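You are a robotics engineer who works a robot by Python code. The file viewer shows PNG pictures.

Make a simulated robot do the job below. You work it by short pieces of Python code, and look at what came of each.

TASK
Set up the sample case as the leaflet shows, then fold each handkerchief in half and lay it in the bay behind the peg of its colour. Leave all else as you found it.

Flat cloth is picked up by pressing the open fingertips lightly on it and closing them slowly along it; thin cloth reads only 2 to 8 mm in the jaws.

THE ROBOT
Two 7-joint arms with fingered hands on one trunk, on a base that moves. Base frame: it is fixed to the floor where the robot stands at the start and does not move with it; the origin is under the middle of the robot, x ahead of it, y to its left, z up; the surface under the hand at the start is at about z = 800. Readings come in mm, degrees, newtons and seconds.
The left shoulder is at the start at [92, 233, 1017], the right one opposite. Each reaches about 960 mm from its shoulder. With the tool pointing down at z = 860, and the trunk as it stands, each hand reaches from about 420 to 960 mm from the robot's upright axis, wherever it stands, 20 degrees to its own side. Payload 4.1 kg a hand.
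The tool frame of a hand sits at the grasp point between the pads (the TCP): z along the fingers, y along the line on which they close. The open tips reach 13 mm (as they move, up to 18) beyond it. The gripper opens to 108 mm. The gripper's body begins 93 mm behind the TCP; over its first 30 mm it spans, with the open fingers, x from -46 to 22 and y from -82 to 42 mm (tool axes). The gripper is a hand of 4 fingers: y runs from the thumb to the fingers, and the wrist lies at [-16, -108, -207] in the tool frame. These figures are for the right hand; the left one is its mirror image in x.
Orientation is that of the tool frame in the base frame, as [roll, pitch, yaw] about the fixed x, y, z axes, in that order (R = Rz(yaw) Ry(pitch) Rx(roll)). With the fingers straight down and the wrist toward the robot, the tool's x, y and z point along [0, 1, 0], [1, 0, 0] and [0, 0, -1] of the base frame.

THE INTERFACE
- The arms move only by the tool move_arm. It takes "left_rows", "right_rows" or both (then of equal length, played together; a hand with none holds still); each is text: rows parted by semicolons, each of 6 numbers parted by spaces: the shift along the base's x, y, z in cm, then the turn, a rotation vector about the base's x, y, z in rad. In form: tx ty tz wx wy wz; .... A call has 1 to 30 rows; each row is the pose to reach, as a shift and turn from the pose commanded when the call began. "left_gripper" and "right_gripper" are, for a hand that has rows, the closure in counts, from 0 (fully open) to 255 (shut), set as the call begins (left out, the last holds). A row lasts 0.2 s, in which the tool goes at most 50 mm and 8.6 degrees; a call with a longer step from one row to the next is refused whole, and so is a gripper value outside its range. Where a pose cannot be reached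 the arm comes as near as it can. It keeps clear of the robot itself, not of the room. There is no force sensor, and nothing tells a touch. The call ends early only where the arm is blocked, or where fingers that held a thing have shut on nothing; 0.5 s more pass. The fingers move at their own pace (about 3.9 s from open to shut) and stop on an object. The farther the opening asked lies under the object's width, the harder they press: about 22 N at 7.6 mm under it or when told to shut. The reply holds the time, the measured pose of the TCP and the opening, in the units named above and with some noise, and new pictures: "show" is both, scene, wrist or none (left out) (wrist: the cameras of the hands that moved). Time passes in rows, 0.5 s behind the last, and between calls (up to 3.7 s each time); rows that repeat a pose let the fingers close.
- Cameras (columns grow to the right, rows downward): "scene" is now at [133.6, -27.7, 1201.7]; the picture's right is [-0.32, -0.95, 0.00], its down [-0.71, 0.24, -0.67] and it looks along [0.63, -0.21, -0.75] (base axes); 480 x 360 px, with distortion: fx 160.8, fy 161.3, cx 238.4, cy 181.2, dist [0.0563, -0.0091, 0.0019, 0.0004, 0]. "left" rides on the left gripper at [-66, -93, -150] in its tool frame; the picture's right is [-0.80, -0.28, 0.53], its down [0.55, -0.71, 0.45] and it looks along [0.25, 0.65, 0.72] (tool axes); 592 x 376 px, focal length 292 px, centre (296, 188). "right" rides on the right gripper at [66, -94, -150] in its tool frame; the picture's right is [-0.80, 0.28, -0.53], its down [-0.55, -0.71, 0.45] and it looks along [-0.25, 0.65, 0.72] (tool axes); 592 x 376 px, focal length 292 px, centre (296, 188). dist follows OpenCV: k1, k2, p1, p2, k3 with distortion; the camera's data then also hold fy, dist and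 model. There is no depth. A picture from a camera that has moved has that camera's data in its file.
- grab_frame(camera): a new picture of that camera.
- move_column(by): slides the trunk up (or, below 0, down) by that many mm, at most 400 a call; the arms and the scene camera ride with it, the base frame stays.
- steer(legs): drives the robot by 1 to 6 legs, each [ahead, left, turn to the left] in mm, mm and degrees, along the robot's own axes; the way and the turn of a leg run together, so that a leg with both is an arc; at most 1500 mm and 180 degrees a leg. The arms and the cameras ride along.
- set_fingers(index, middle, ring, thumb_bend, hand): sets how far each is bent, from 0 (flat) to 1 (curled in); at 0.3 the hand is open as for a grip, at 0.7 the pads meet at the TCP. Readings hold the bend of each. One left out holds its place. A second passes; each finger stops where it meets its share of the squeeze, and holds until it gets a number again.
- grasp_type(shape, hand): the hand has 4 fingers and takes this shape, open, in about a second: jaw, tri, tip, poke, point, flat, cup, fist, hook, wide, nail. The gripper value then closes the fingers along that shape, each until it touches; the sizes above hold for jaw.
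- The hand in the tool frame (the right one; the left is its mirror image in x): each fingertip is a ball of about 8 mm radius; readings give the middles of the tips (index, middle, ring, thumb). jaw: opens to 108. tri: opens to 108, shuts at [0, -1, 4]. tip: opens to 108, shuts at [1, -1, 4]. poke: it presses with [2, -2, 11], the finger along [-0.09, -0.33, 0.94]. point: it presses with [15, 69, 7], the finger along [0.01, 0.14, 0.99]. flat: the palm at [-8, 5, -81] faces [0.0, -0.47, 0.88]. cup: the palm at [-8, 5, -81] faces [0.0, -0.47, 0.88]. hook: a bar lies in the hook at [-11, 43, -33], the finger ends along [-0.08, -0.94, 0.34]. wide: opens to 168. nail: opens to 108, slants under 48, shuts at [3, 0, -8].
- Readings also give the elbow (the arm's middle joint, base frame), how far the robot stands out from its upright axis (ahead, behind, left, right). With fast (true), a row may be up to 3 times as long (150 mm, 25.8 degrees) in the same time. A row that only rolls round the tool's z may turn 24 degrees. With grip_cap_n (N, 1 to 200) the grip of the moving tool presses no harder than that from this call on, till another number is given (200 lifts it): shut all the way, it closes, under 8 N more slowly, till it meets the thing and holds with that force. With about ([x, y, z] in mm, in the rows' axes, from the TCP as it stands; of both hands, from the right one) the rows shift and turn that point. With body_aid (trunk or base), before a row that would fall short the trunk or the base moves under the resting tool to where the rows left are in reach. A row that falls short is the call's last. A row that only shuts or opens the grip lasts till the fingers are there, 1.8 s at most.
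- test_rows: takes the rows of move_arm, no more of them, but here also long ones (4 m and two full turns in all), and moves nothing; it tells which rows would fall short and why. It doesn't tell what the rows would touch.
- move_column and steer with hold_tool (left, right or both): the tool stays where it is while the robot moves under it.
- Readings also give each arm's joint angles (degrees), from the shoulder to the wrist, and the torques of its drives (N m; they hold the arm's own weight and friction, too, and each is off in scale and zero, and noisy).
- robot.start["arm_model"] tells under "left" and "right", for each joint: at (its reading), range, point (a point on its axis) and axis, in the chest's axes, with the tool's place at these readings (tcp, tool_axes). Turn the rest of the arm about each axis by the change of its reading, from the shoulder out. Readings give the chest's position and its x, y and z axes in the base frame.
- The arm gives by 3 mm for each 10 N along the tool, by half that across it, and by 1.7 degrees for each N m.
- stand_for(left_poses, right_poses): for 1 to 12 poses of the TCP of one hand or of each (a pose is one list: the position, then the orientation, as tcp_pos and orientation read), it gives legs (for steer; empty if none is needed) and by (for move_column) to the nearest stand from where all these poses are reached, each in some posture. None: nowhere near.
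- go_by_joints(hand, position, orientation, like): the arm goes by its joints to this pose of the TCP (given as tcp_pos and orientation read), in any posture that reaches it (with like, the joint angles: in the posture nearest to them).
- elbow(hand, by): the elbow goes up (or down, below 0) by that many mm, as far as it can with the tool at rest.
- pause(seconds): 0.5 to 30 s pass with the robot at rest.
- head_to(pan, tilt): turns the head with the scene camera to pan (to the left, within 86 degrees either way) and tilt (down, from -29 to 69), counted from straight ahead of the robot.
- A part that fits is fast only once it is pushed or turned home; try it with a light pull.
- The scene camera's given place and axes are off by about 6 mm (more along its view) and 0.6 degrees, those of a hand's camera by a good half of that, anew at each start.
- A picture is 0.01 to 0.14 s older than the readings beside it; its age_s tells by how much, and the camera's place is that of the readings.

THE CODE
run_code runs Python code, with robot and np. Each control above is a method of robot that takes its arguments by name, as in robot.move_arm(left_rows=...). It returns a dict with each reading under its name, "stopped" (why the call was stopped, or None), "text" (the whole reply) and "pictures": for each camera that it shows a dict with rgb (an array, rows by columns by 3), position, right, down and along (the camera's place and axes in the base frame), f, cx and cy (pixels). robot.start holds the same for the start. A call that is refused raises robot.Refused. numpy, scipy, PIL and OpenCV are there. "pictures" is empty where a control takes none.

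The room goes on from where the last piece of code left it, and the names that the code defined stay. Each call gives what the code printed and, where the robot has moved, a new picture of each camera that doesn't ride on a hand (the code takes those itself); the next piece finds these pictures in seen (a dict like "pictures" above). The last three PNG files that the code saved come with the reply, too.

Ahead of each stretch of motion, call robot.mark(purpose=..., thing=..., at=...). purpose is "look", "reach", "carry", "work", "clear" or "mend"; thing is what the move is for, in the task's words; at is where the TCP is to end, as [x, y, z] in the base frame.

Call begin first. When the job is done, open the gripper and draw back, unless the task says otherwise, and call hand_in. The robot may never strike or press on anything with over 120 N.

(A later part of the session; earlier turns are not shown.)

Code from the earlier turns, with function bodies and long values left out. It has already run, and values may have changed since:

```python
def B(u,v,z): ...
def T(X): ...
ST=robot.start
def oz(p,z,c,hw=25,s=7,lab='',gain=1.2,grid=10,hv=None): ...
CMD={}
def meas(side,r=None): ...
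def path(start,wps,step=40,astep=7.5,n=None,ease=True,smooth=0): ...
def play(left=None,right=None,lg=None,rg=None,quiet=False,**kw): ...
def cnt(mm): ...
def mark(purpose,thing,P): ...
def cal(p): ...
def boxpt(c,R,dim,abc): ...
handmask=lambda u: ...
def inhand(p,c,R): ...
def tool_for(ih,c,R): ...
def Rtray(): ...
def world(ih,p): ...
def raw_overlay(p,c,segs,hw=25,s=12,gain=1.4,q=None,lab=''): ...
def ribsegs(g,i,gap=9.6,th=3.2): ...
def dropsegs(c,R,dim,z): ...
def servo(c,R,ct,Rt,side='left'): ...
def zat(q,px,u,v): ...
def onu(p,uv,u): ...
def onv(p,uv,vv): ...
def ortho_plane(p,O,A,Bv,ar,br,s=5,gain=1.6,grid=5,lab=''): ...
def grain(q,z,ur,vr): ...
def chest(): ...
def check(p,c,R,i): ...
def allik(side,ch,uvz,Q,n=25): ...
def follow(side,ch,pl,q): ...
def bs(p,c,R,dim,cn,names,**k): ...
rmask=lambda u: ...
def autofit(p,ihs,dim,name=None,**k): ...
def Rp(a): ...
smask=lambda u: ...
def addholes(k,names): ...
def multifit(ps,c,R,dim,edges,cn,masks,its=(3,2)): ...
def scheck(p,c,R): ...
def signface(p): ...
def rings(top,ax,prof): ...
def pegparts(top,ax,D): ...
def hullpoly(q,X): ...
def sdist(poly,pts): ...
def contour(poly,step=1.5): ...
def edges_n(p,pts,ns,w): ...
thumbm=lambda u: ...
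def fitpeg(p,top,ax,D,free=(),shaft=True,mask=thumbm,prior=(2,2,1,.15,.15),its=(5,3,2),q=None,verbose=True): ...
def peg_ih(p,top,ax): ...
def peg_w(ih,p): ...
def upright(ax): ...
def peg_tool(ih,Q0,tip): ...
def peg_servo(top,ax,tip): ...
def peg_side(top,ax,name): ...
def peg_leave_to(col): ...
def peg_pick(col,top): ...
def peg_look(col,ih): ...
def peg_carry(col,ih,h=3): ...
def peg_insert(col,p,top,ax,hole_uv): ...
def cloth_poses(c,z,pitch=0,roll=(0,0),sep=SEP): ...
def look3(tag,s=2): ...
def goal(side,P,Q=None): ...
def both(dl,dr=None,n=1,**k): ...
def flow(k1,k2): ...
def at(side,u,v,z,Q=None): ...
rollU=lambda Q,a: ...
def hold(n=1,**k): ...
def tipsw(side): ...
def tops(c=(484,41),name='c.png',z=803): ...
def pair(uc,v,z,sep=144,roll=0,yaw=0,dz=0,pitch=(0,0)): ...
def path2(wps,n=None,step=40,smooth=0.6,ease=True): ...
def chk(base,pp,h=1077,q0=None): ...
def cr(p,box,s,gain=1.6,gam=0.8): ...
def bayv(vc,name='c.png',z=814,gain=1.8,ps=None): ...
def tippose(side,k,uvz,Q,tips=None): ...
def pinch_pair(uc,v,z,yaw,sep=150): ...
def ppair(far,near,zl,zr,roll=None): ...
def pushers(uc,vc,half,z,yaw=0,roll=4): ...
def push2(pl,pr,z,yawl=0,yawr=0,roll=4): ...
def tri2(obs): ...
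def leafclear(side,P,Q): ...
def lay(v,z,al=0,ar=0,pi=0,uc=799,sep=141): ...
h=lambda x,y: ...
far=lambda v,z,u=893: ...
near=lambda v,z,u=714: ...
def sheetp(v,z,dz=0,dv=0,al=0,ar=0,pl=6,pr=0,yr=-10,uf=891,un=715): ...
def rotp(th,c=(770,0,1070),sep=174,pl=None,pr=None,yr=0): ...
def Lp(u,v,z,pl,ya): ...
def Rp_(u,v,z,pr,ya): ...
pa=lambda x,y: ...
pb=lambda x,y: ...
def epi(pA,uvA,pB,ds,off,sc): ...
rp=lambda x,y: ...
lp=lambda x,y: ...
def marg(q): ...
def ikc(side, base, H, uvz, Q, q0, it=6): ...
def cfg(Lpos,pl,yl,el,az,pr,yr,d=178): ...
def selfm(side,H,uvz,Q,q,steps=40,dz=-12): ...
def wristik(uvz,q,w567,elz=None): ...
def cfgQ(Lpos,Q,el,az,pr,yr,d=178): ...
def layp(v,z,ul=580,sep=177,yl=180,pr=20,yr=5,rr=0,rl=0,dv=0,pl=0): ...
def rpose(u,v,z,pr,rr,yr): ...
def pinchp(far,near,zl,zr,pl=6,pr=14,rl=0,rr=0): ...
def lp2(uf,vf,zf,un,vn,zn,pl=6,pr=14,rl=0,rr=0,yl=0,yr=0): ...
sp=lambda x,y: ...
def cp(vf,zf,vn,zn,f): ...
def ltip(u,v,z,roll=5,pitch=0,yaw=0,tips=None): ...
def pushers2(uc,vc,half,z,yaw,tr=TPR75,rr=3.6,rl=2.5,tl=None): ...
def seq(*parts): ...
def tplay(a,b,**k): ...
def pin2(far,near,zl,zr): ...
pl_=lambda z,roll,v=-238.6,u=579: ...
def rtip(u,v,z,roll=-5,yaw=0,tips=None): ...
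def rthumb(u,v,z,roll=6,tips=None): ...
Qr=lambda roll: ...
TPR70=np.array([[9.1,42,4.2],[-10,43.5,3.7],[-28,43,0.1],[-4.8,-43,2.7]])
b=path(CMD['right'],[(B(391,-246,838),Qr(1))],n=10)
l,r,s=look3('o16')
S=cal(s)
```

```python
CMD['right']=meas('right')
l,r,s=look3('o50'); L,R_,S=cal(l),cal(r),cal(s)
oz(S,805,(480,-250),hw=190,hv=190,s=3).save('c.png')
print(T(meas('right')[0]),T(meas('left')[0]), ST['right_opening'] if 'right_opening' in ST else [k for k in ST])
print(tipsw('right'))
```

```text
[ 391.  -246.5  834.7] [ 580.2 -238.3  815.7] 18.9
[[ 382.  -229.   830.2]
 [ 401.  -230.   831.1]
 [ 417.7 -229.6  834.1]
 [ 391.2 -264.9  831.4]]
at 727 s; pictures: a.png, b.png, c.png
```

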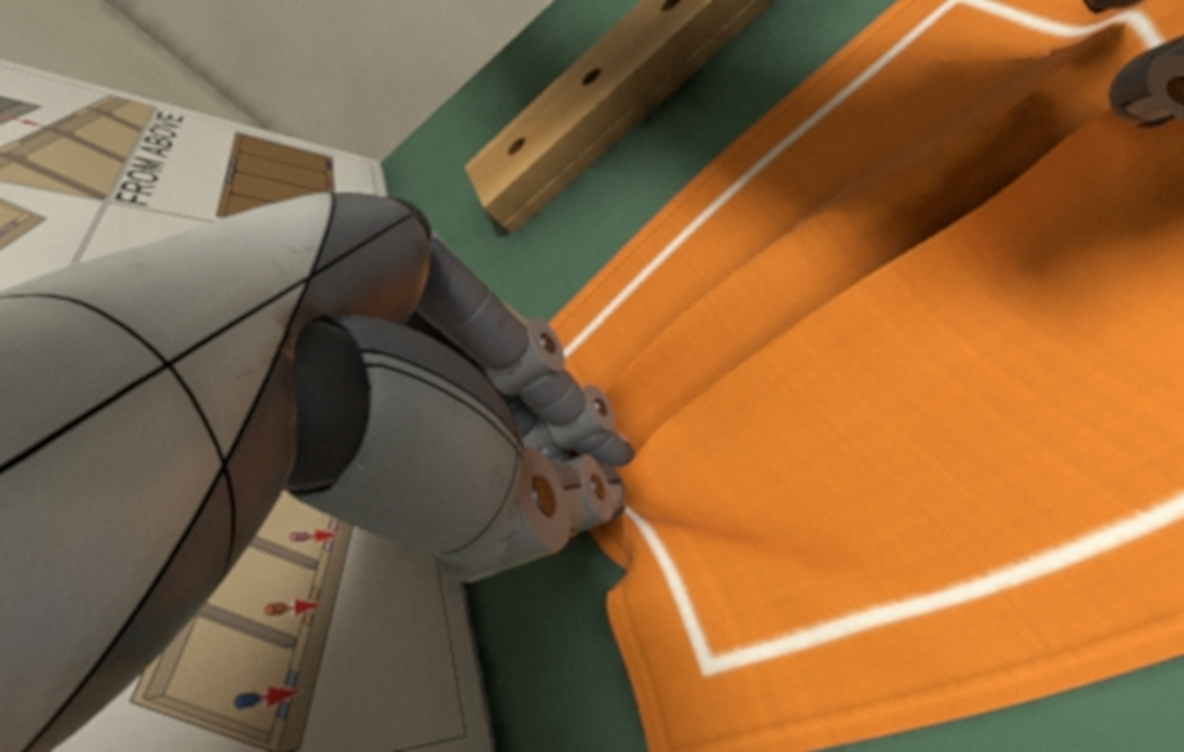

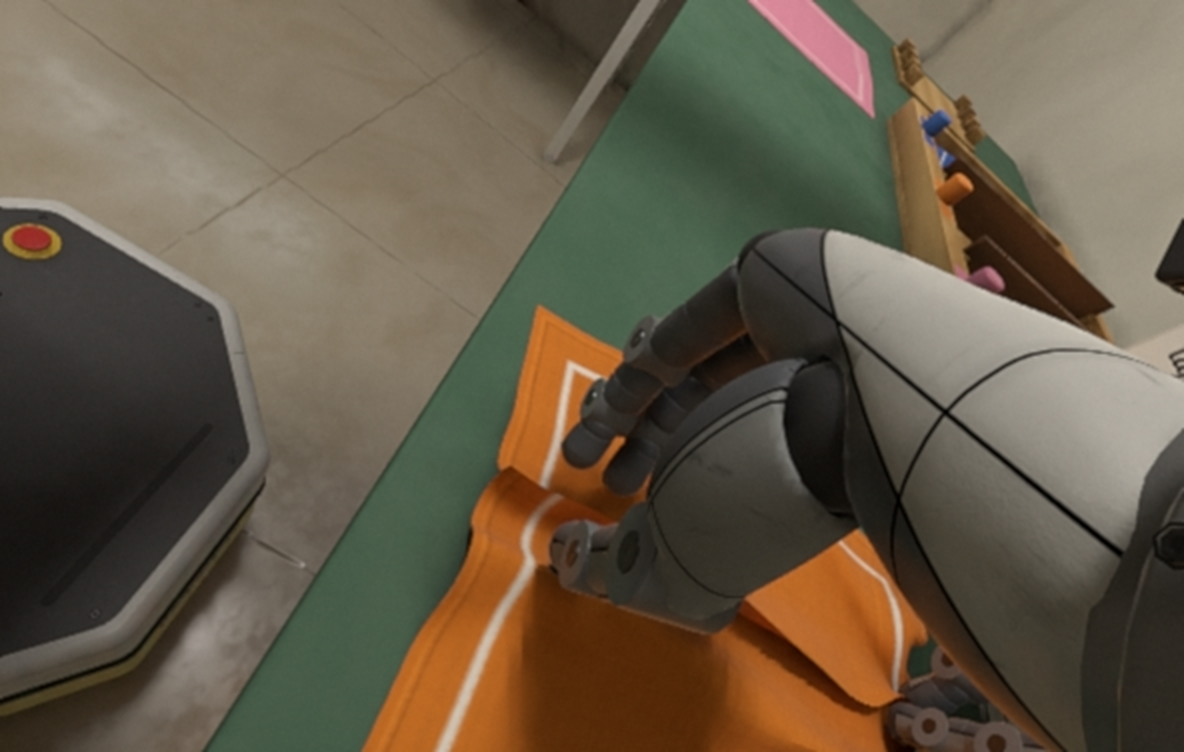

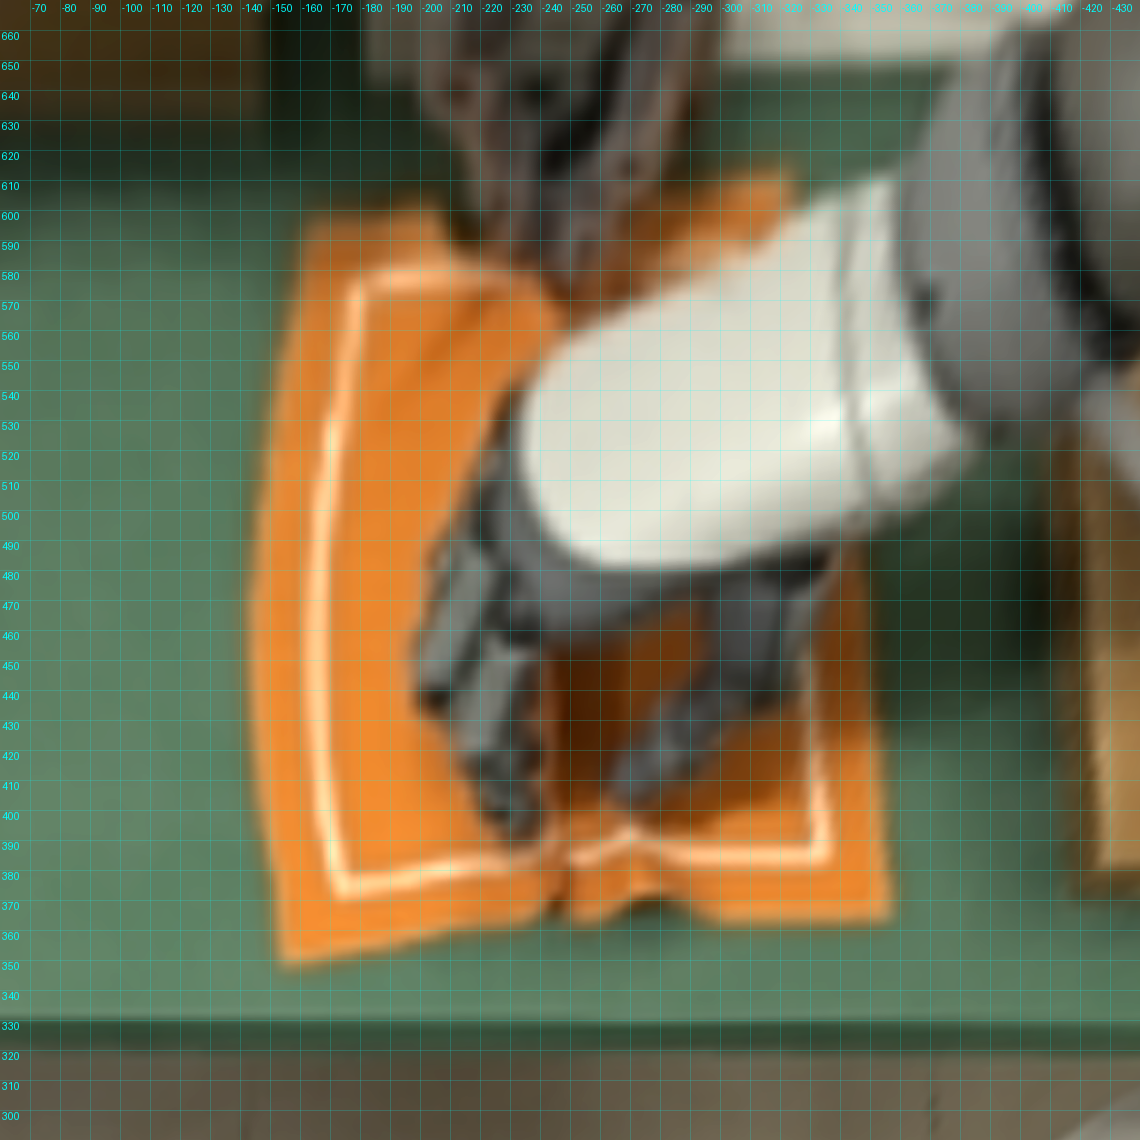

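```python
P=B(391,-245.5,812.5)
mark('reach','orange handkerchief',P)
a=path(CMD['right'],[(P,Qr(1))],n=4)
r_=play(right=a)
print(r_['stopped'],T(meas('right')[0]),tipsw('right'))
l,r,s=look3('o51'); L,R_,S=cal(l),cal(r),cal(s)
```

```text
right uvz [ 391.1 -245.6  813.5] err [ 0.1 -0.1  1. ] rot [-0.2 -0.5 -0. ] open 18.9 q [103.0, 61.3, -125.7, 123.7, -48.4, 12.6, 125.1]
["right joints allow a turn about the tool's z of: [20.0, -100.0]"]
None [ 391.1 -245.6  813.5] [[ 381.9 -228.1  808.7]
 [ 400.9 -229.   809.8]
 [ 417.6 -228.4  812.9]
 [ 392.2 -263.6  810.5]]
at 728 s; pictures: scene, a.png, b.png
```

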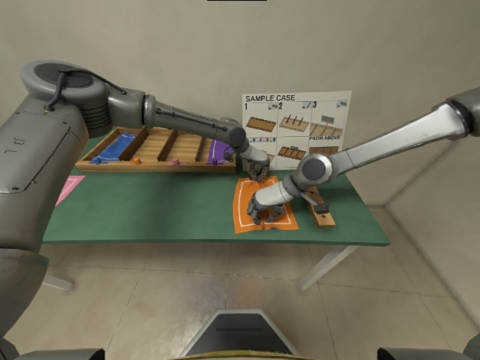

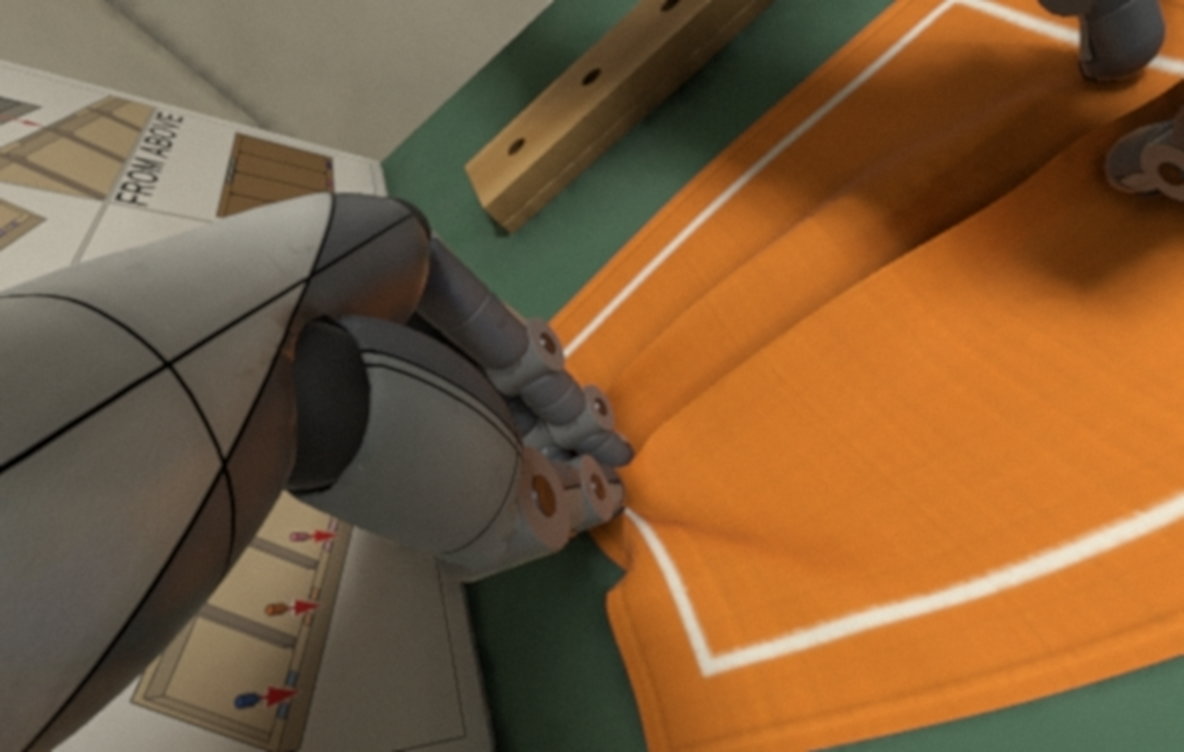

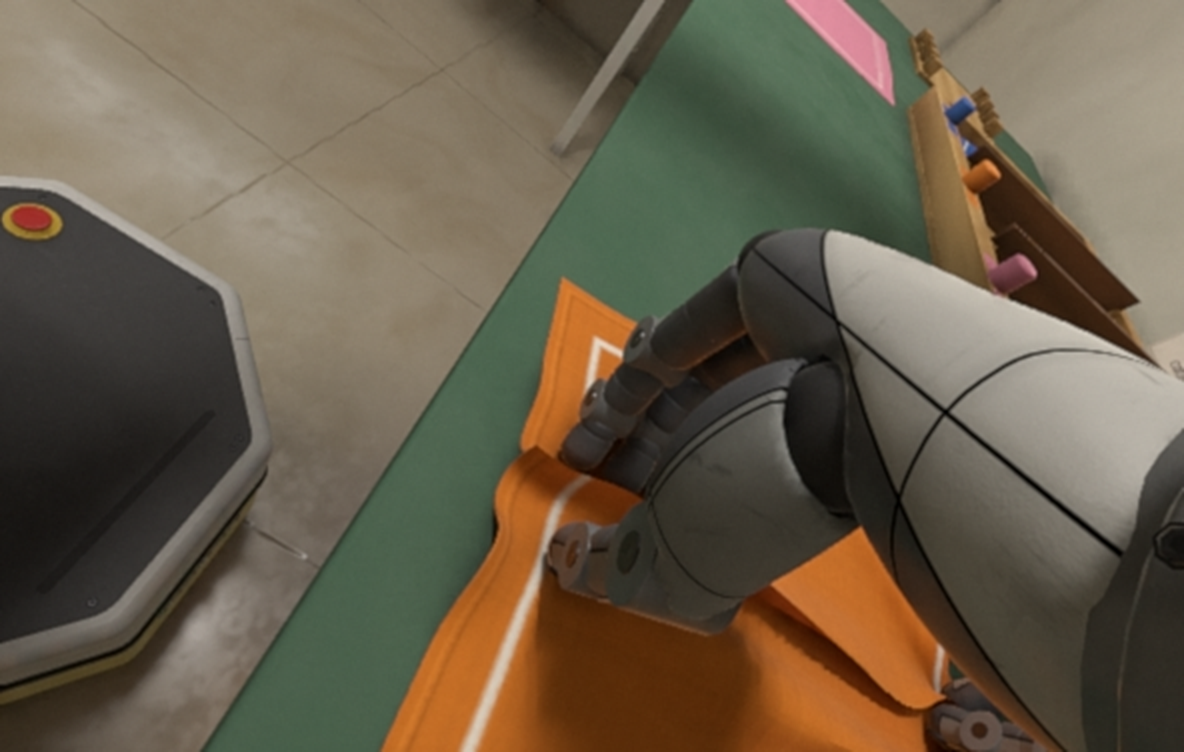

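```python
cr(r,(220,190,360,320),8,1.4).save('a.png')
cr(l,(470,0,592,120),8,1.6).save('b.png')
oz(S,805,(420,-250),hw=130,hv=130,s=4).save('c.png')
```

```text
at 728 s; pictures: a.png, b.png, c.png
```

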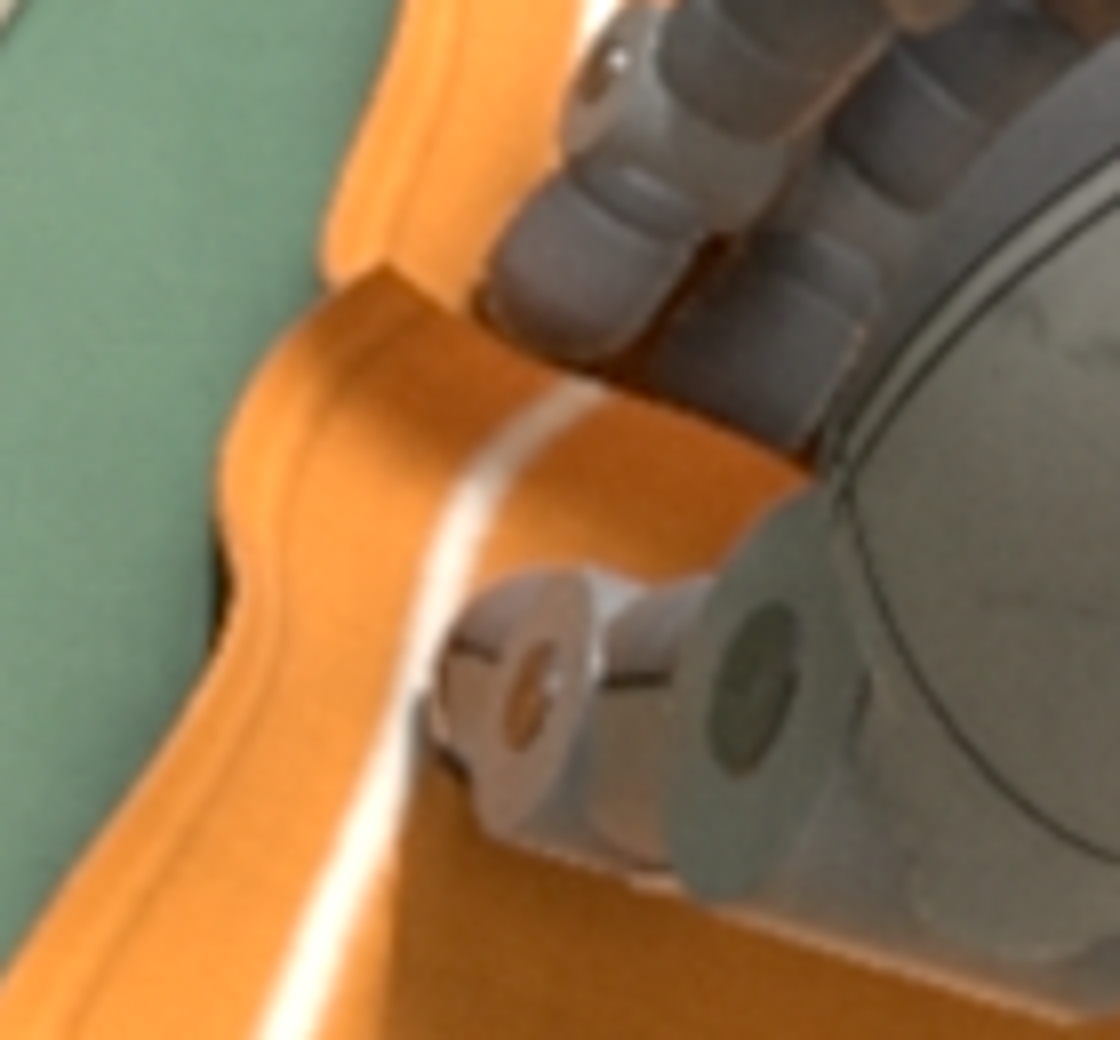

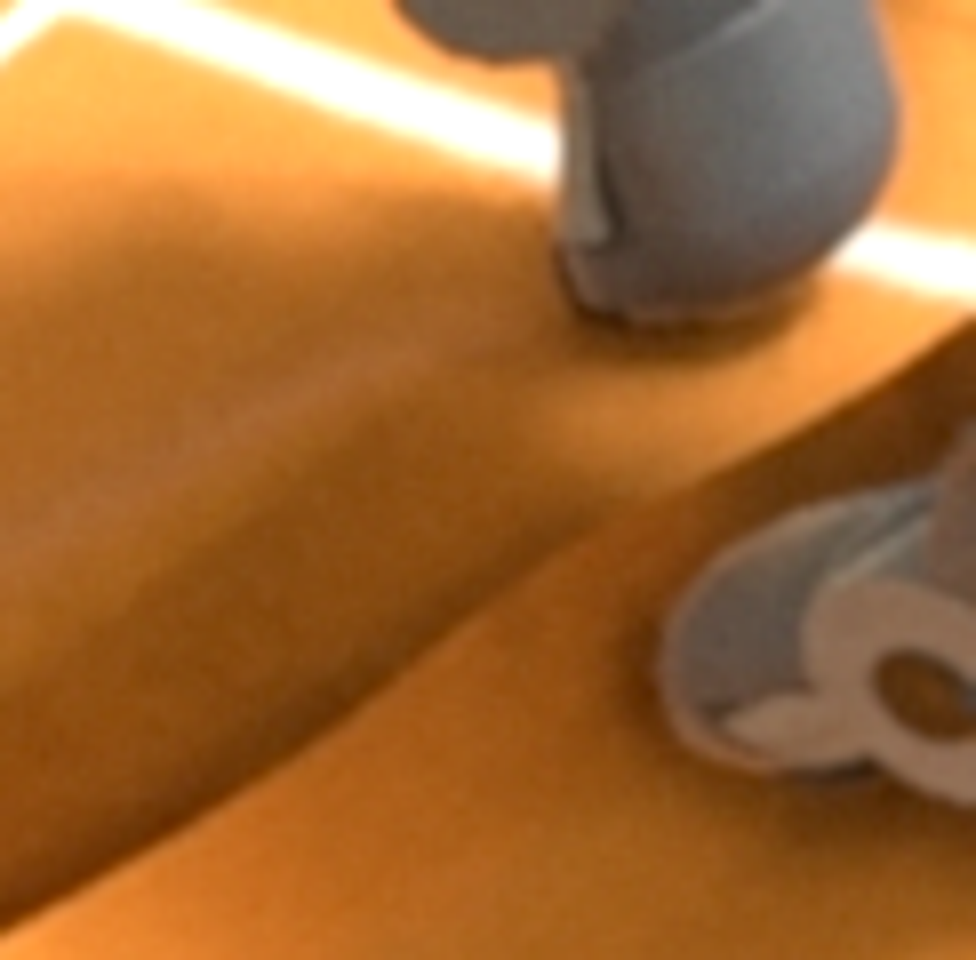

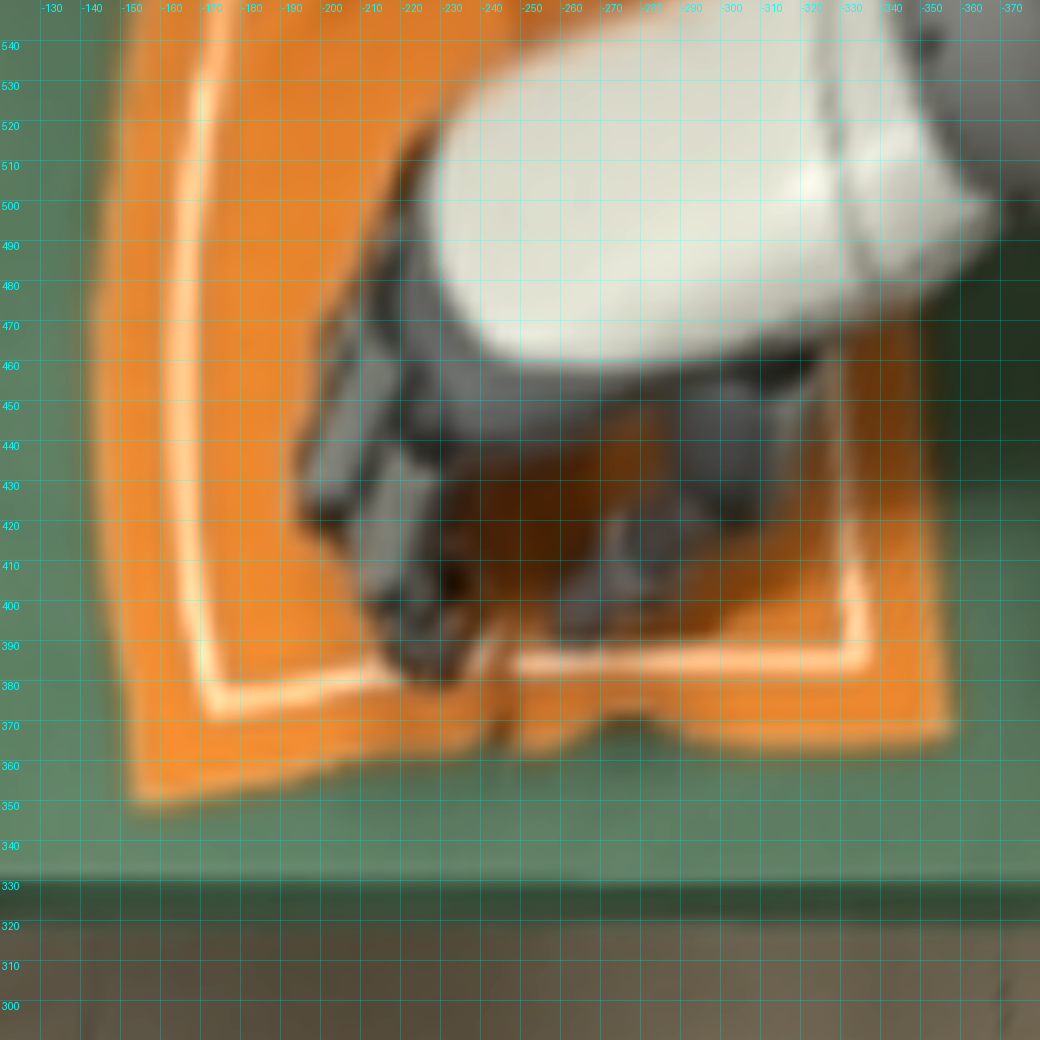

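```python
r_=play(right=[CMD['right']],rg=255)
print(r_['stopped'],T(meas('right')[0]),tipsw('right'))
l,r,s=look3('o52'); L,R_,S=cal(l),cal(r),cal(s)
cr(r,(220,190,360,320),8,1.4).save('a.png')
cr(l,(440,0,592,130),7,1.6).save('b.png')
oz(S,805,(420,-250),hw=130,hv=130,s=4).save('c.png')
```

```text
right uvz [ 390.8 -244.7  814.9] err [-0.2  0.8  2.4] rot [-0.1 -0.4 -0. ] open 0.0 q [103.1, 61.4, -125.6, 123.7, -48.3, 12.7, 125.1]
["right joints allow a turn about the tool's z of: [20.0, -100.0]"]
None [ 390.8 -244.7  814.9] [[ 382.4 -243.6  810.2]
 [ 401.8 -242.5  811.4]
 [ 417.9 -245.1  814.6]
 [ 390.2 -252.3  813.2]]
at 730 s; pictures: scene, a.png, b.png, c.png
```

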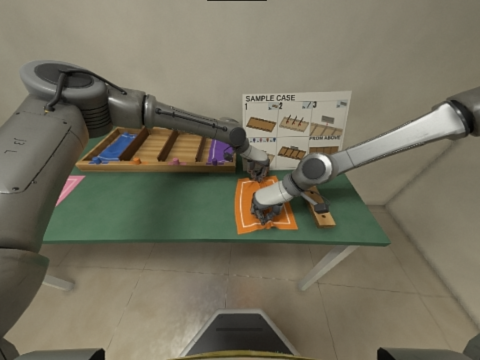

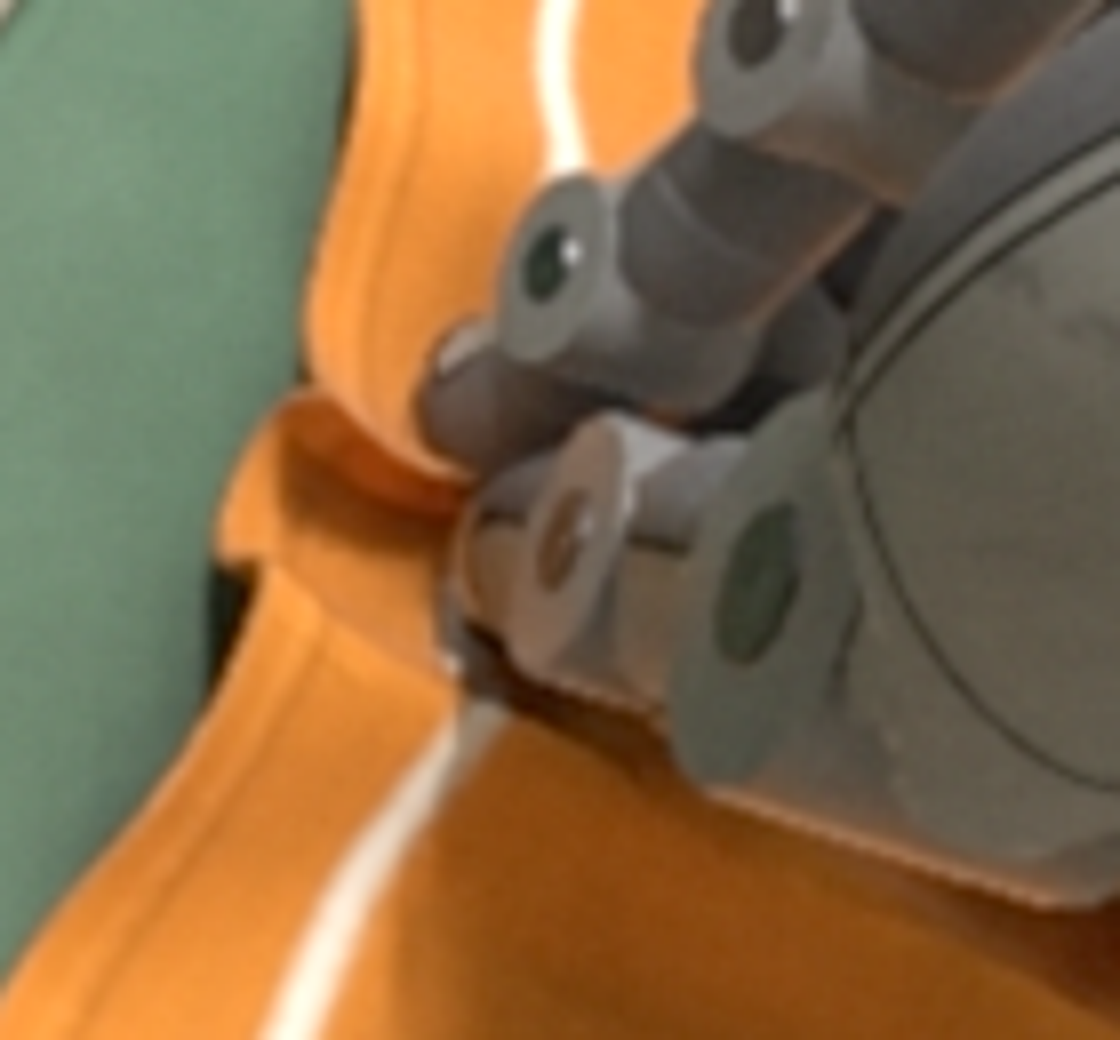

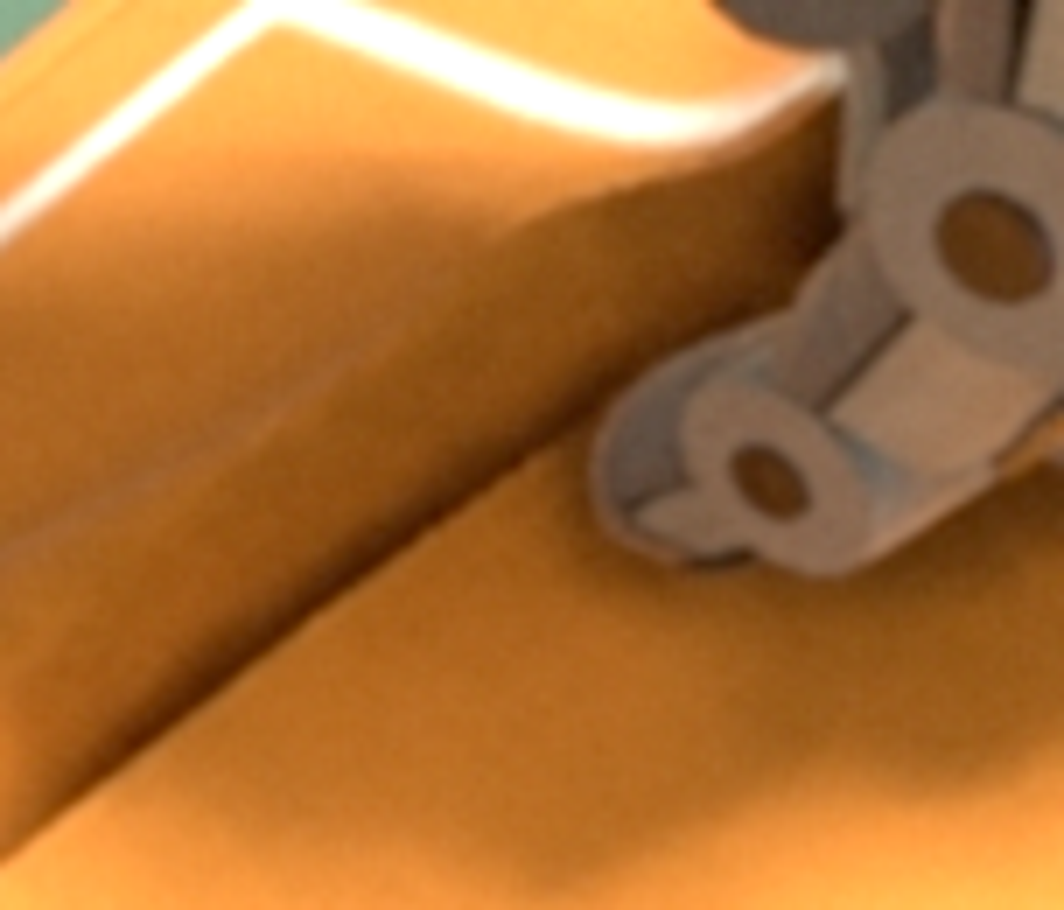

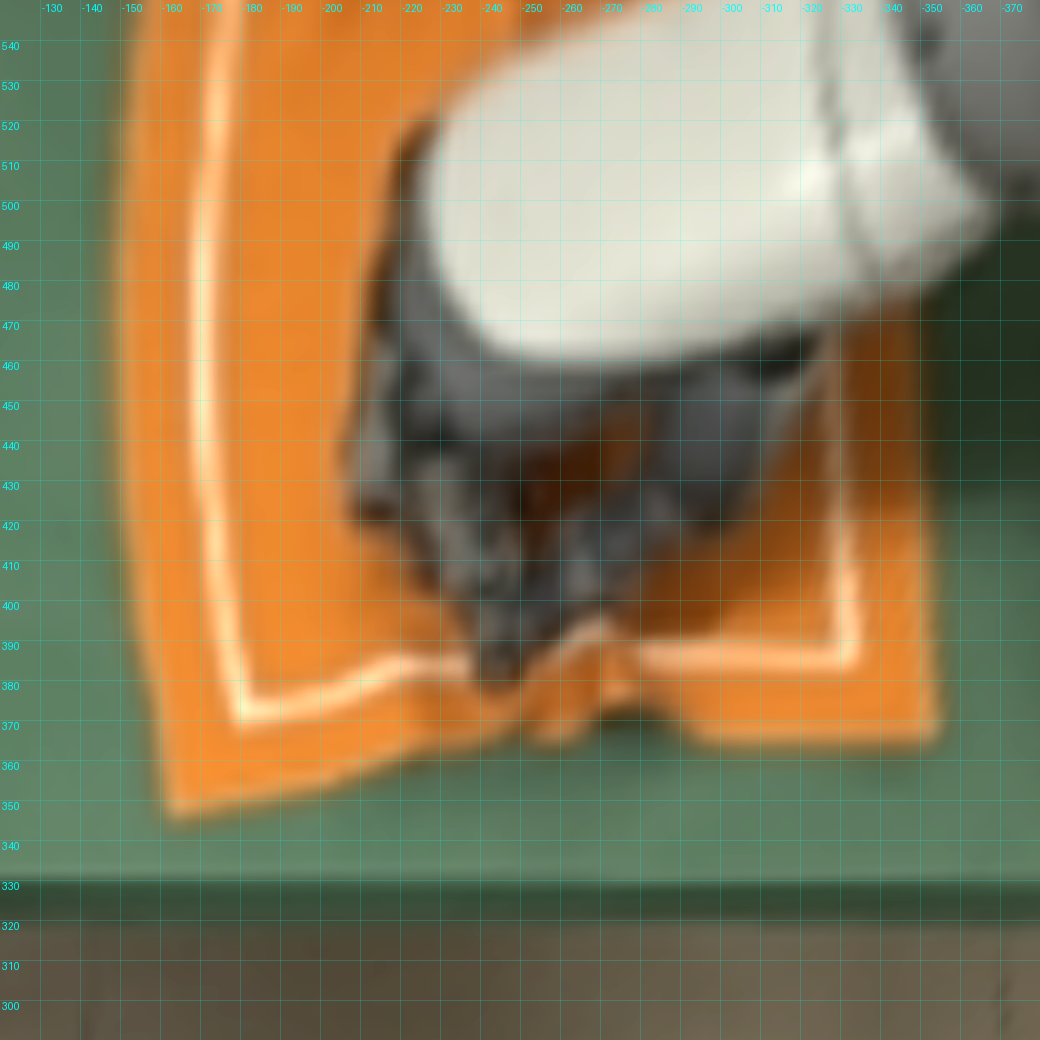

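```python
mark('carry','orange handkerchief',B(391,-243,1000))
W=[(pl_(850,-1,v=-240,u=580),(B(391,-244,850),Qr(1)))]
a,b=path2(W,n=4)
r_=tplay(a,b)
l,r,s=look3('o53'); L,R_,S=cal(l),cal(r),cal(s)
oz(S,805,(480,-250),hw=190,hv=190,s=3).save('c.png')
```

```text
4 rows
left uvz [ 580.1 -240.1  852.4] err [ 0.1 -0.1  2.4] rot [-0.2 -0.1  0.1] open 0.0 q [98.8, 37.0, -94.4, 96.8, 119.3, -35.0, -27.2]
right uvz [ 390.7 -244.2  850.5] err [-0.3 -0.2  0.5] rot [-0.1 -0.3  0.1] open 0.0 q [107.1, 63.9, -124.4, 125.1, -46.0, 16.5, 125.9]
["left joints allow a turn about the tool's z of: [150.0, -20.0]", "right joints allow a turn about the tool's z of: [20.0, -100.0]"]
at 732 s; pictures: scene, a.png, b.png, c.png
```

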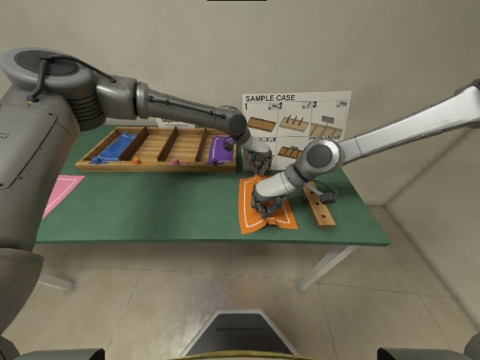

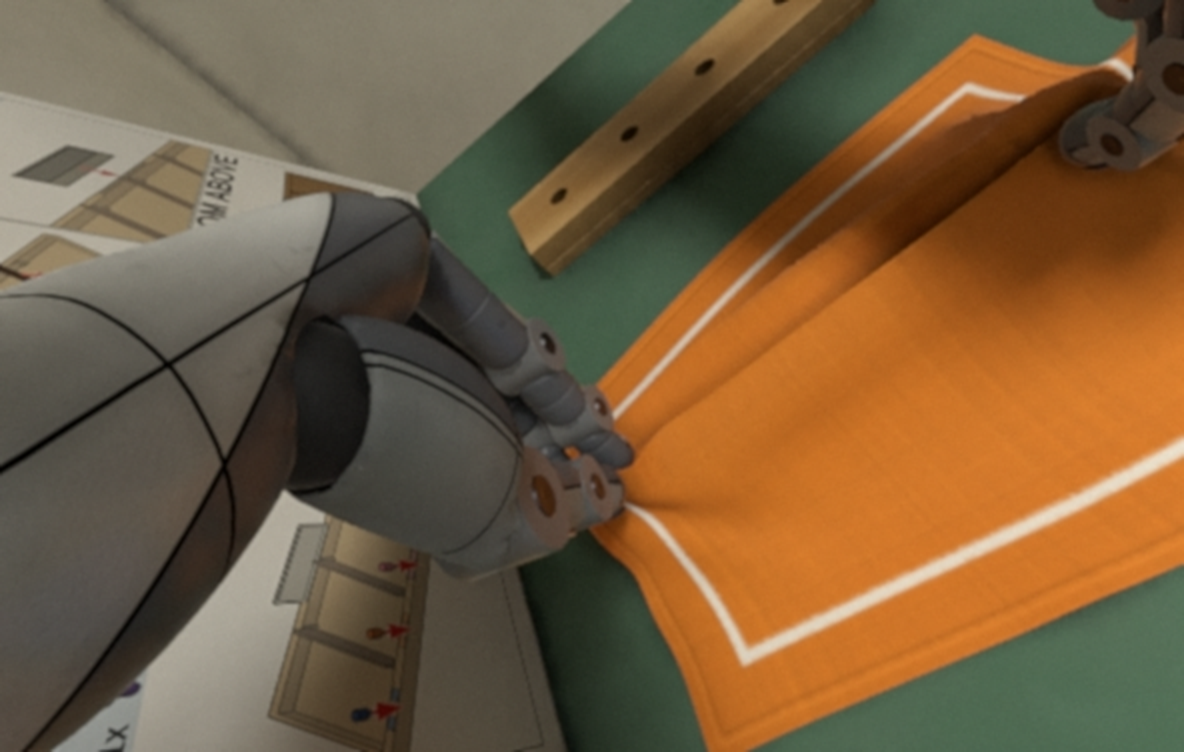

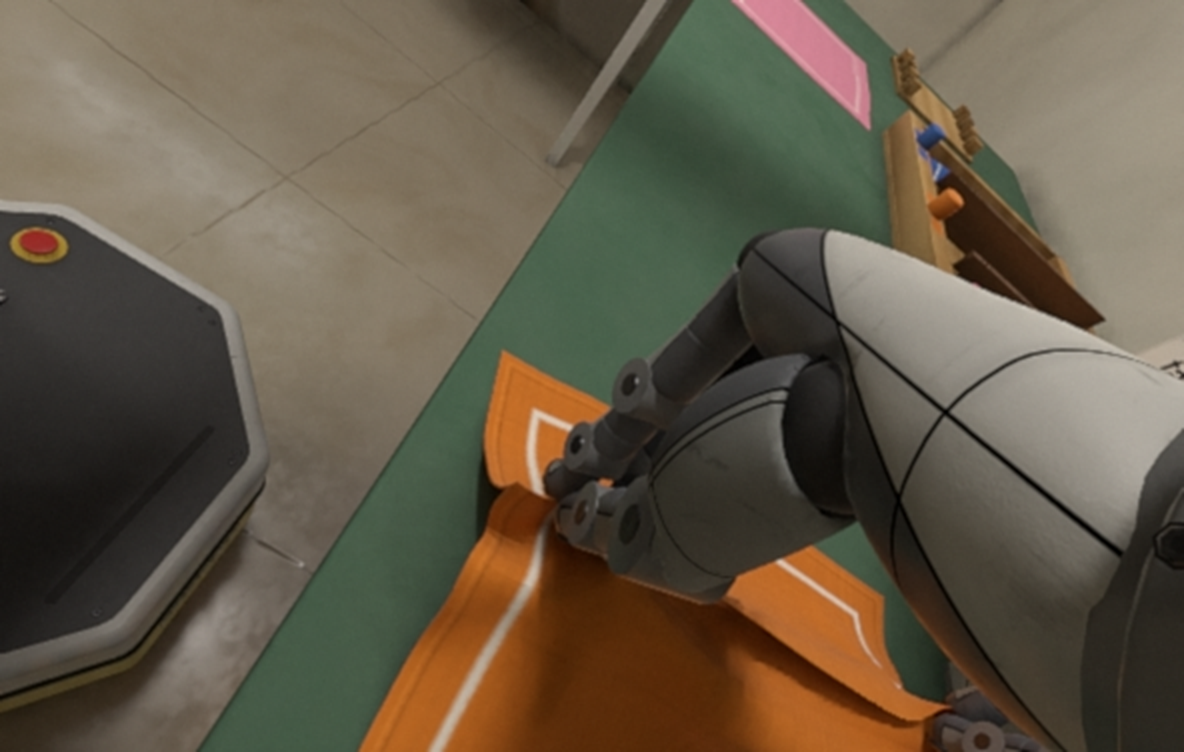

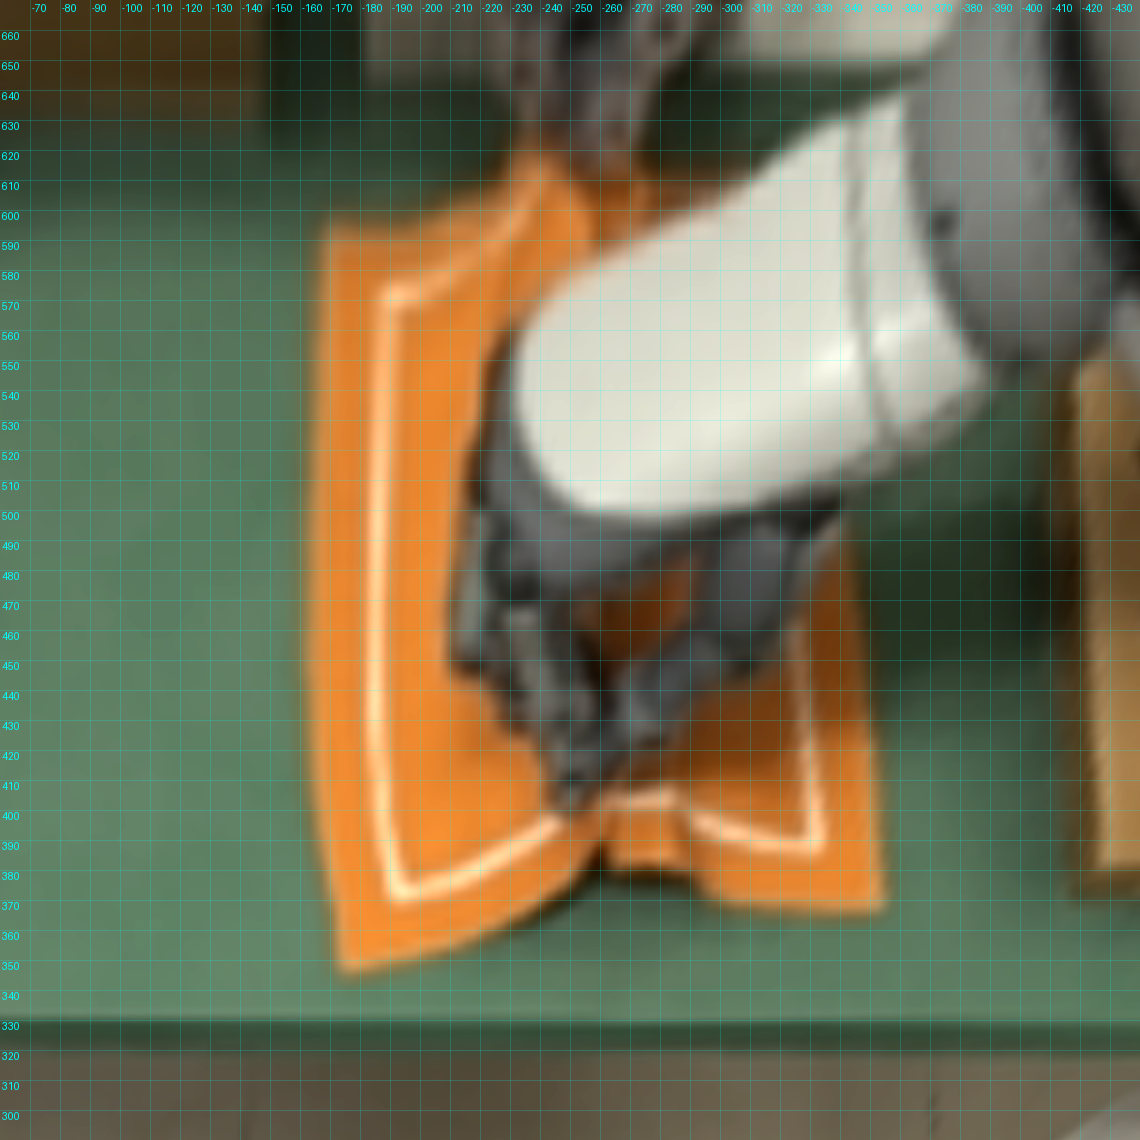

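```python
W=[(pl_(920,-1,v=-240,u=581),(B(391,-242,920),Qr(1))),(pl_(1000,0,v=-240,u=581.5),(B(391,-241,1000),Qr(0)))]
a,b=path2(W,n=8)
r_=tplay(a,b)
l,r,s=look3('o54'); L,R_,S=cal(l),cal(r),cal(s)
cr(s,(200,100,340,260),7,1.3).save('c.png')
```

```text
8 rows
left uvz [ 581.9 -240.3 1002.5] err [ 0.4 -0.3  2.5] rot [-0.2 -0.1 -0. ] open 0.0 q [108.6, 40.7, -85.9, 92.5, 129.0, -49.7, -27.1]
right uvz [ 391.  -240.6 1000.6] err [-0.   0.4  0.6] rot [ 0.1 -0.4  0.2] open 0.0 q [122.8, 71.5, -117.4, 124.0, -35.8, 35.1, 130.5]
["left joints allow a turn about the tool's z of: [80.0, -60.0]", "right joints allow a turn about the tool's z of: [30.0, -90.0]"]
at 735 s; pictures: scene, a.png, b.png, c.png
```

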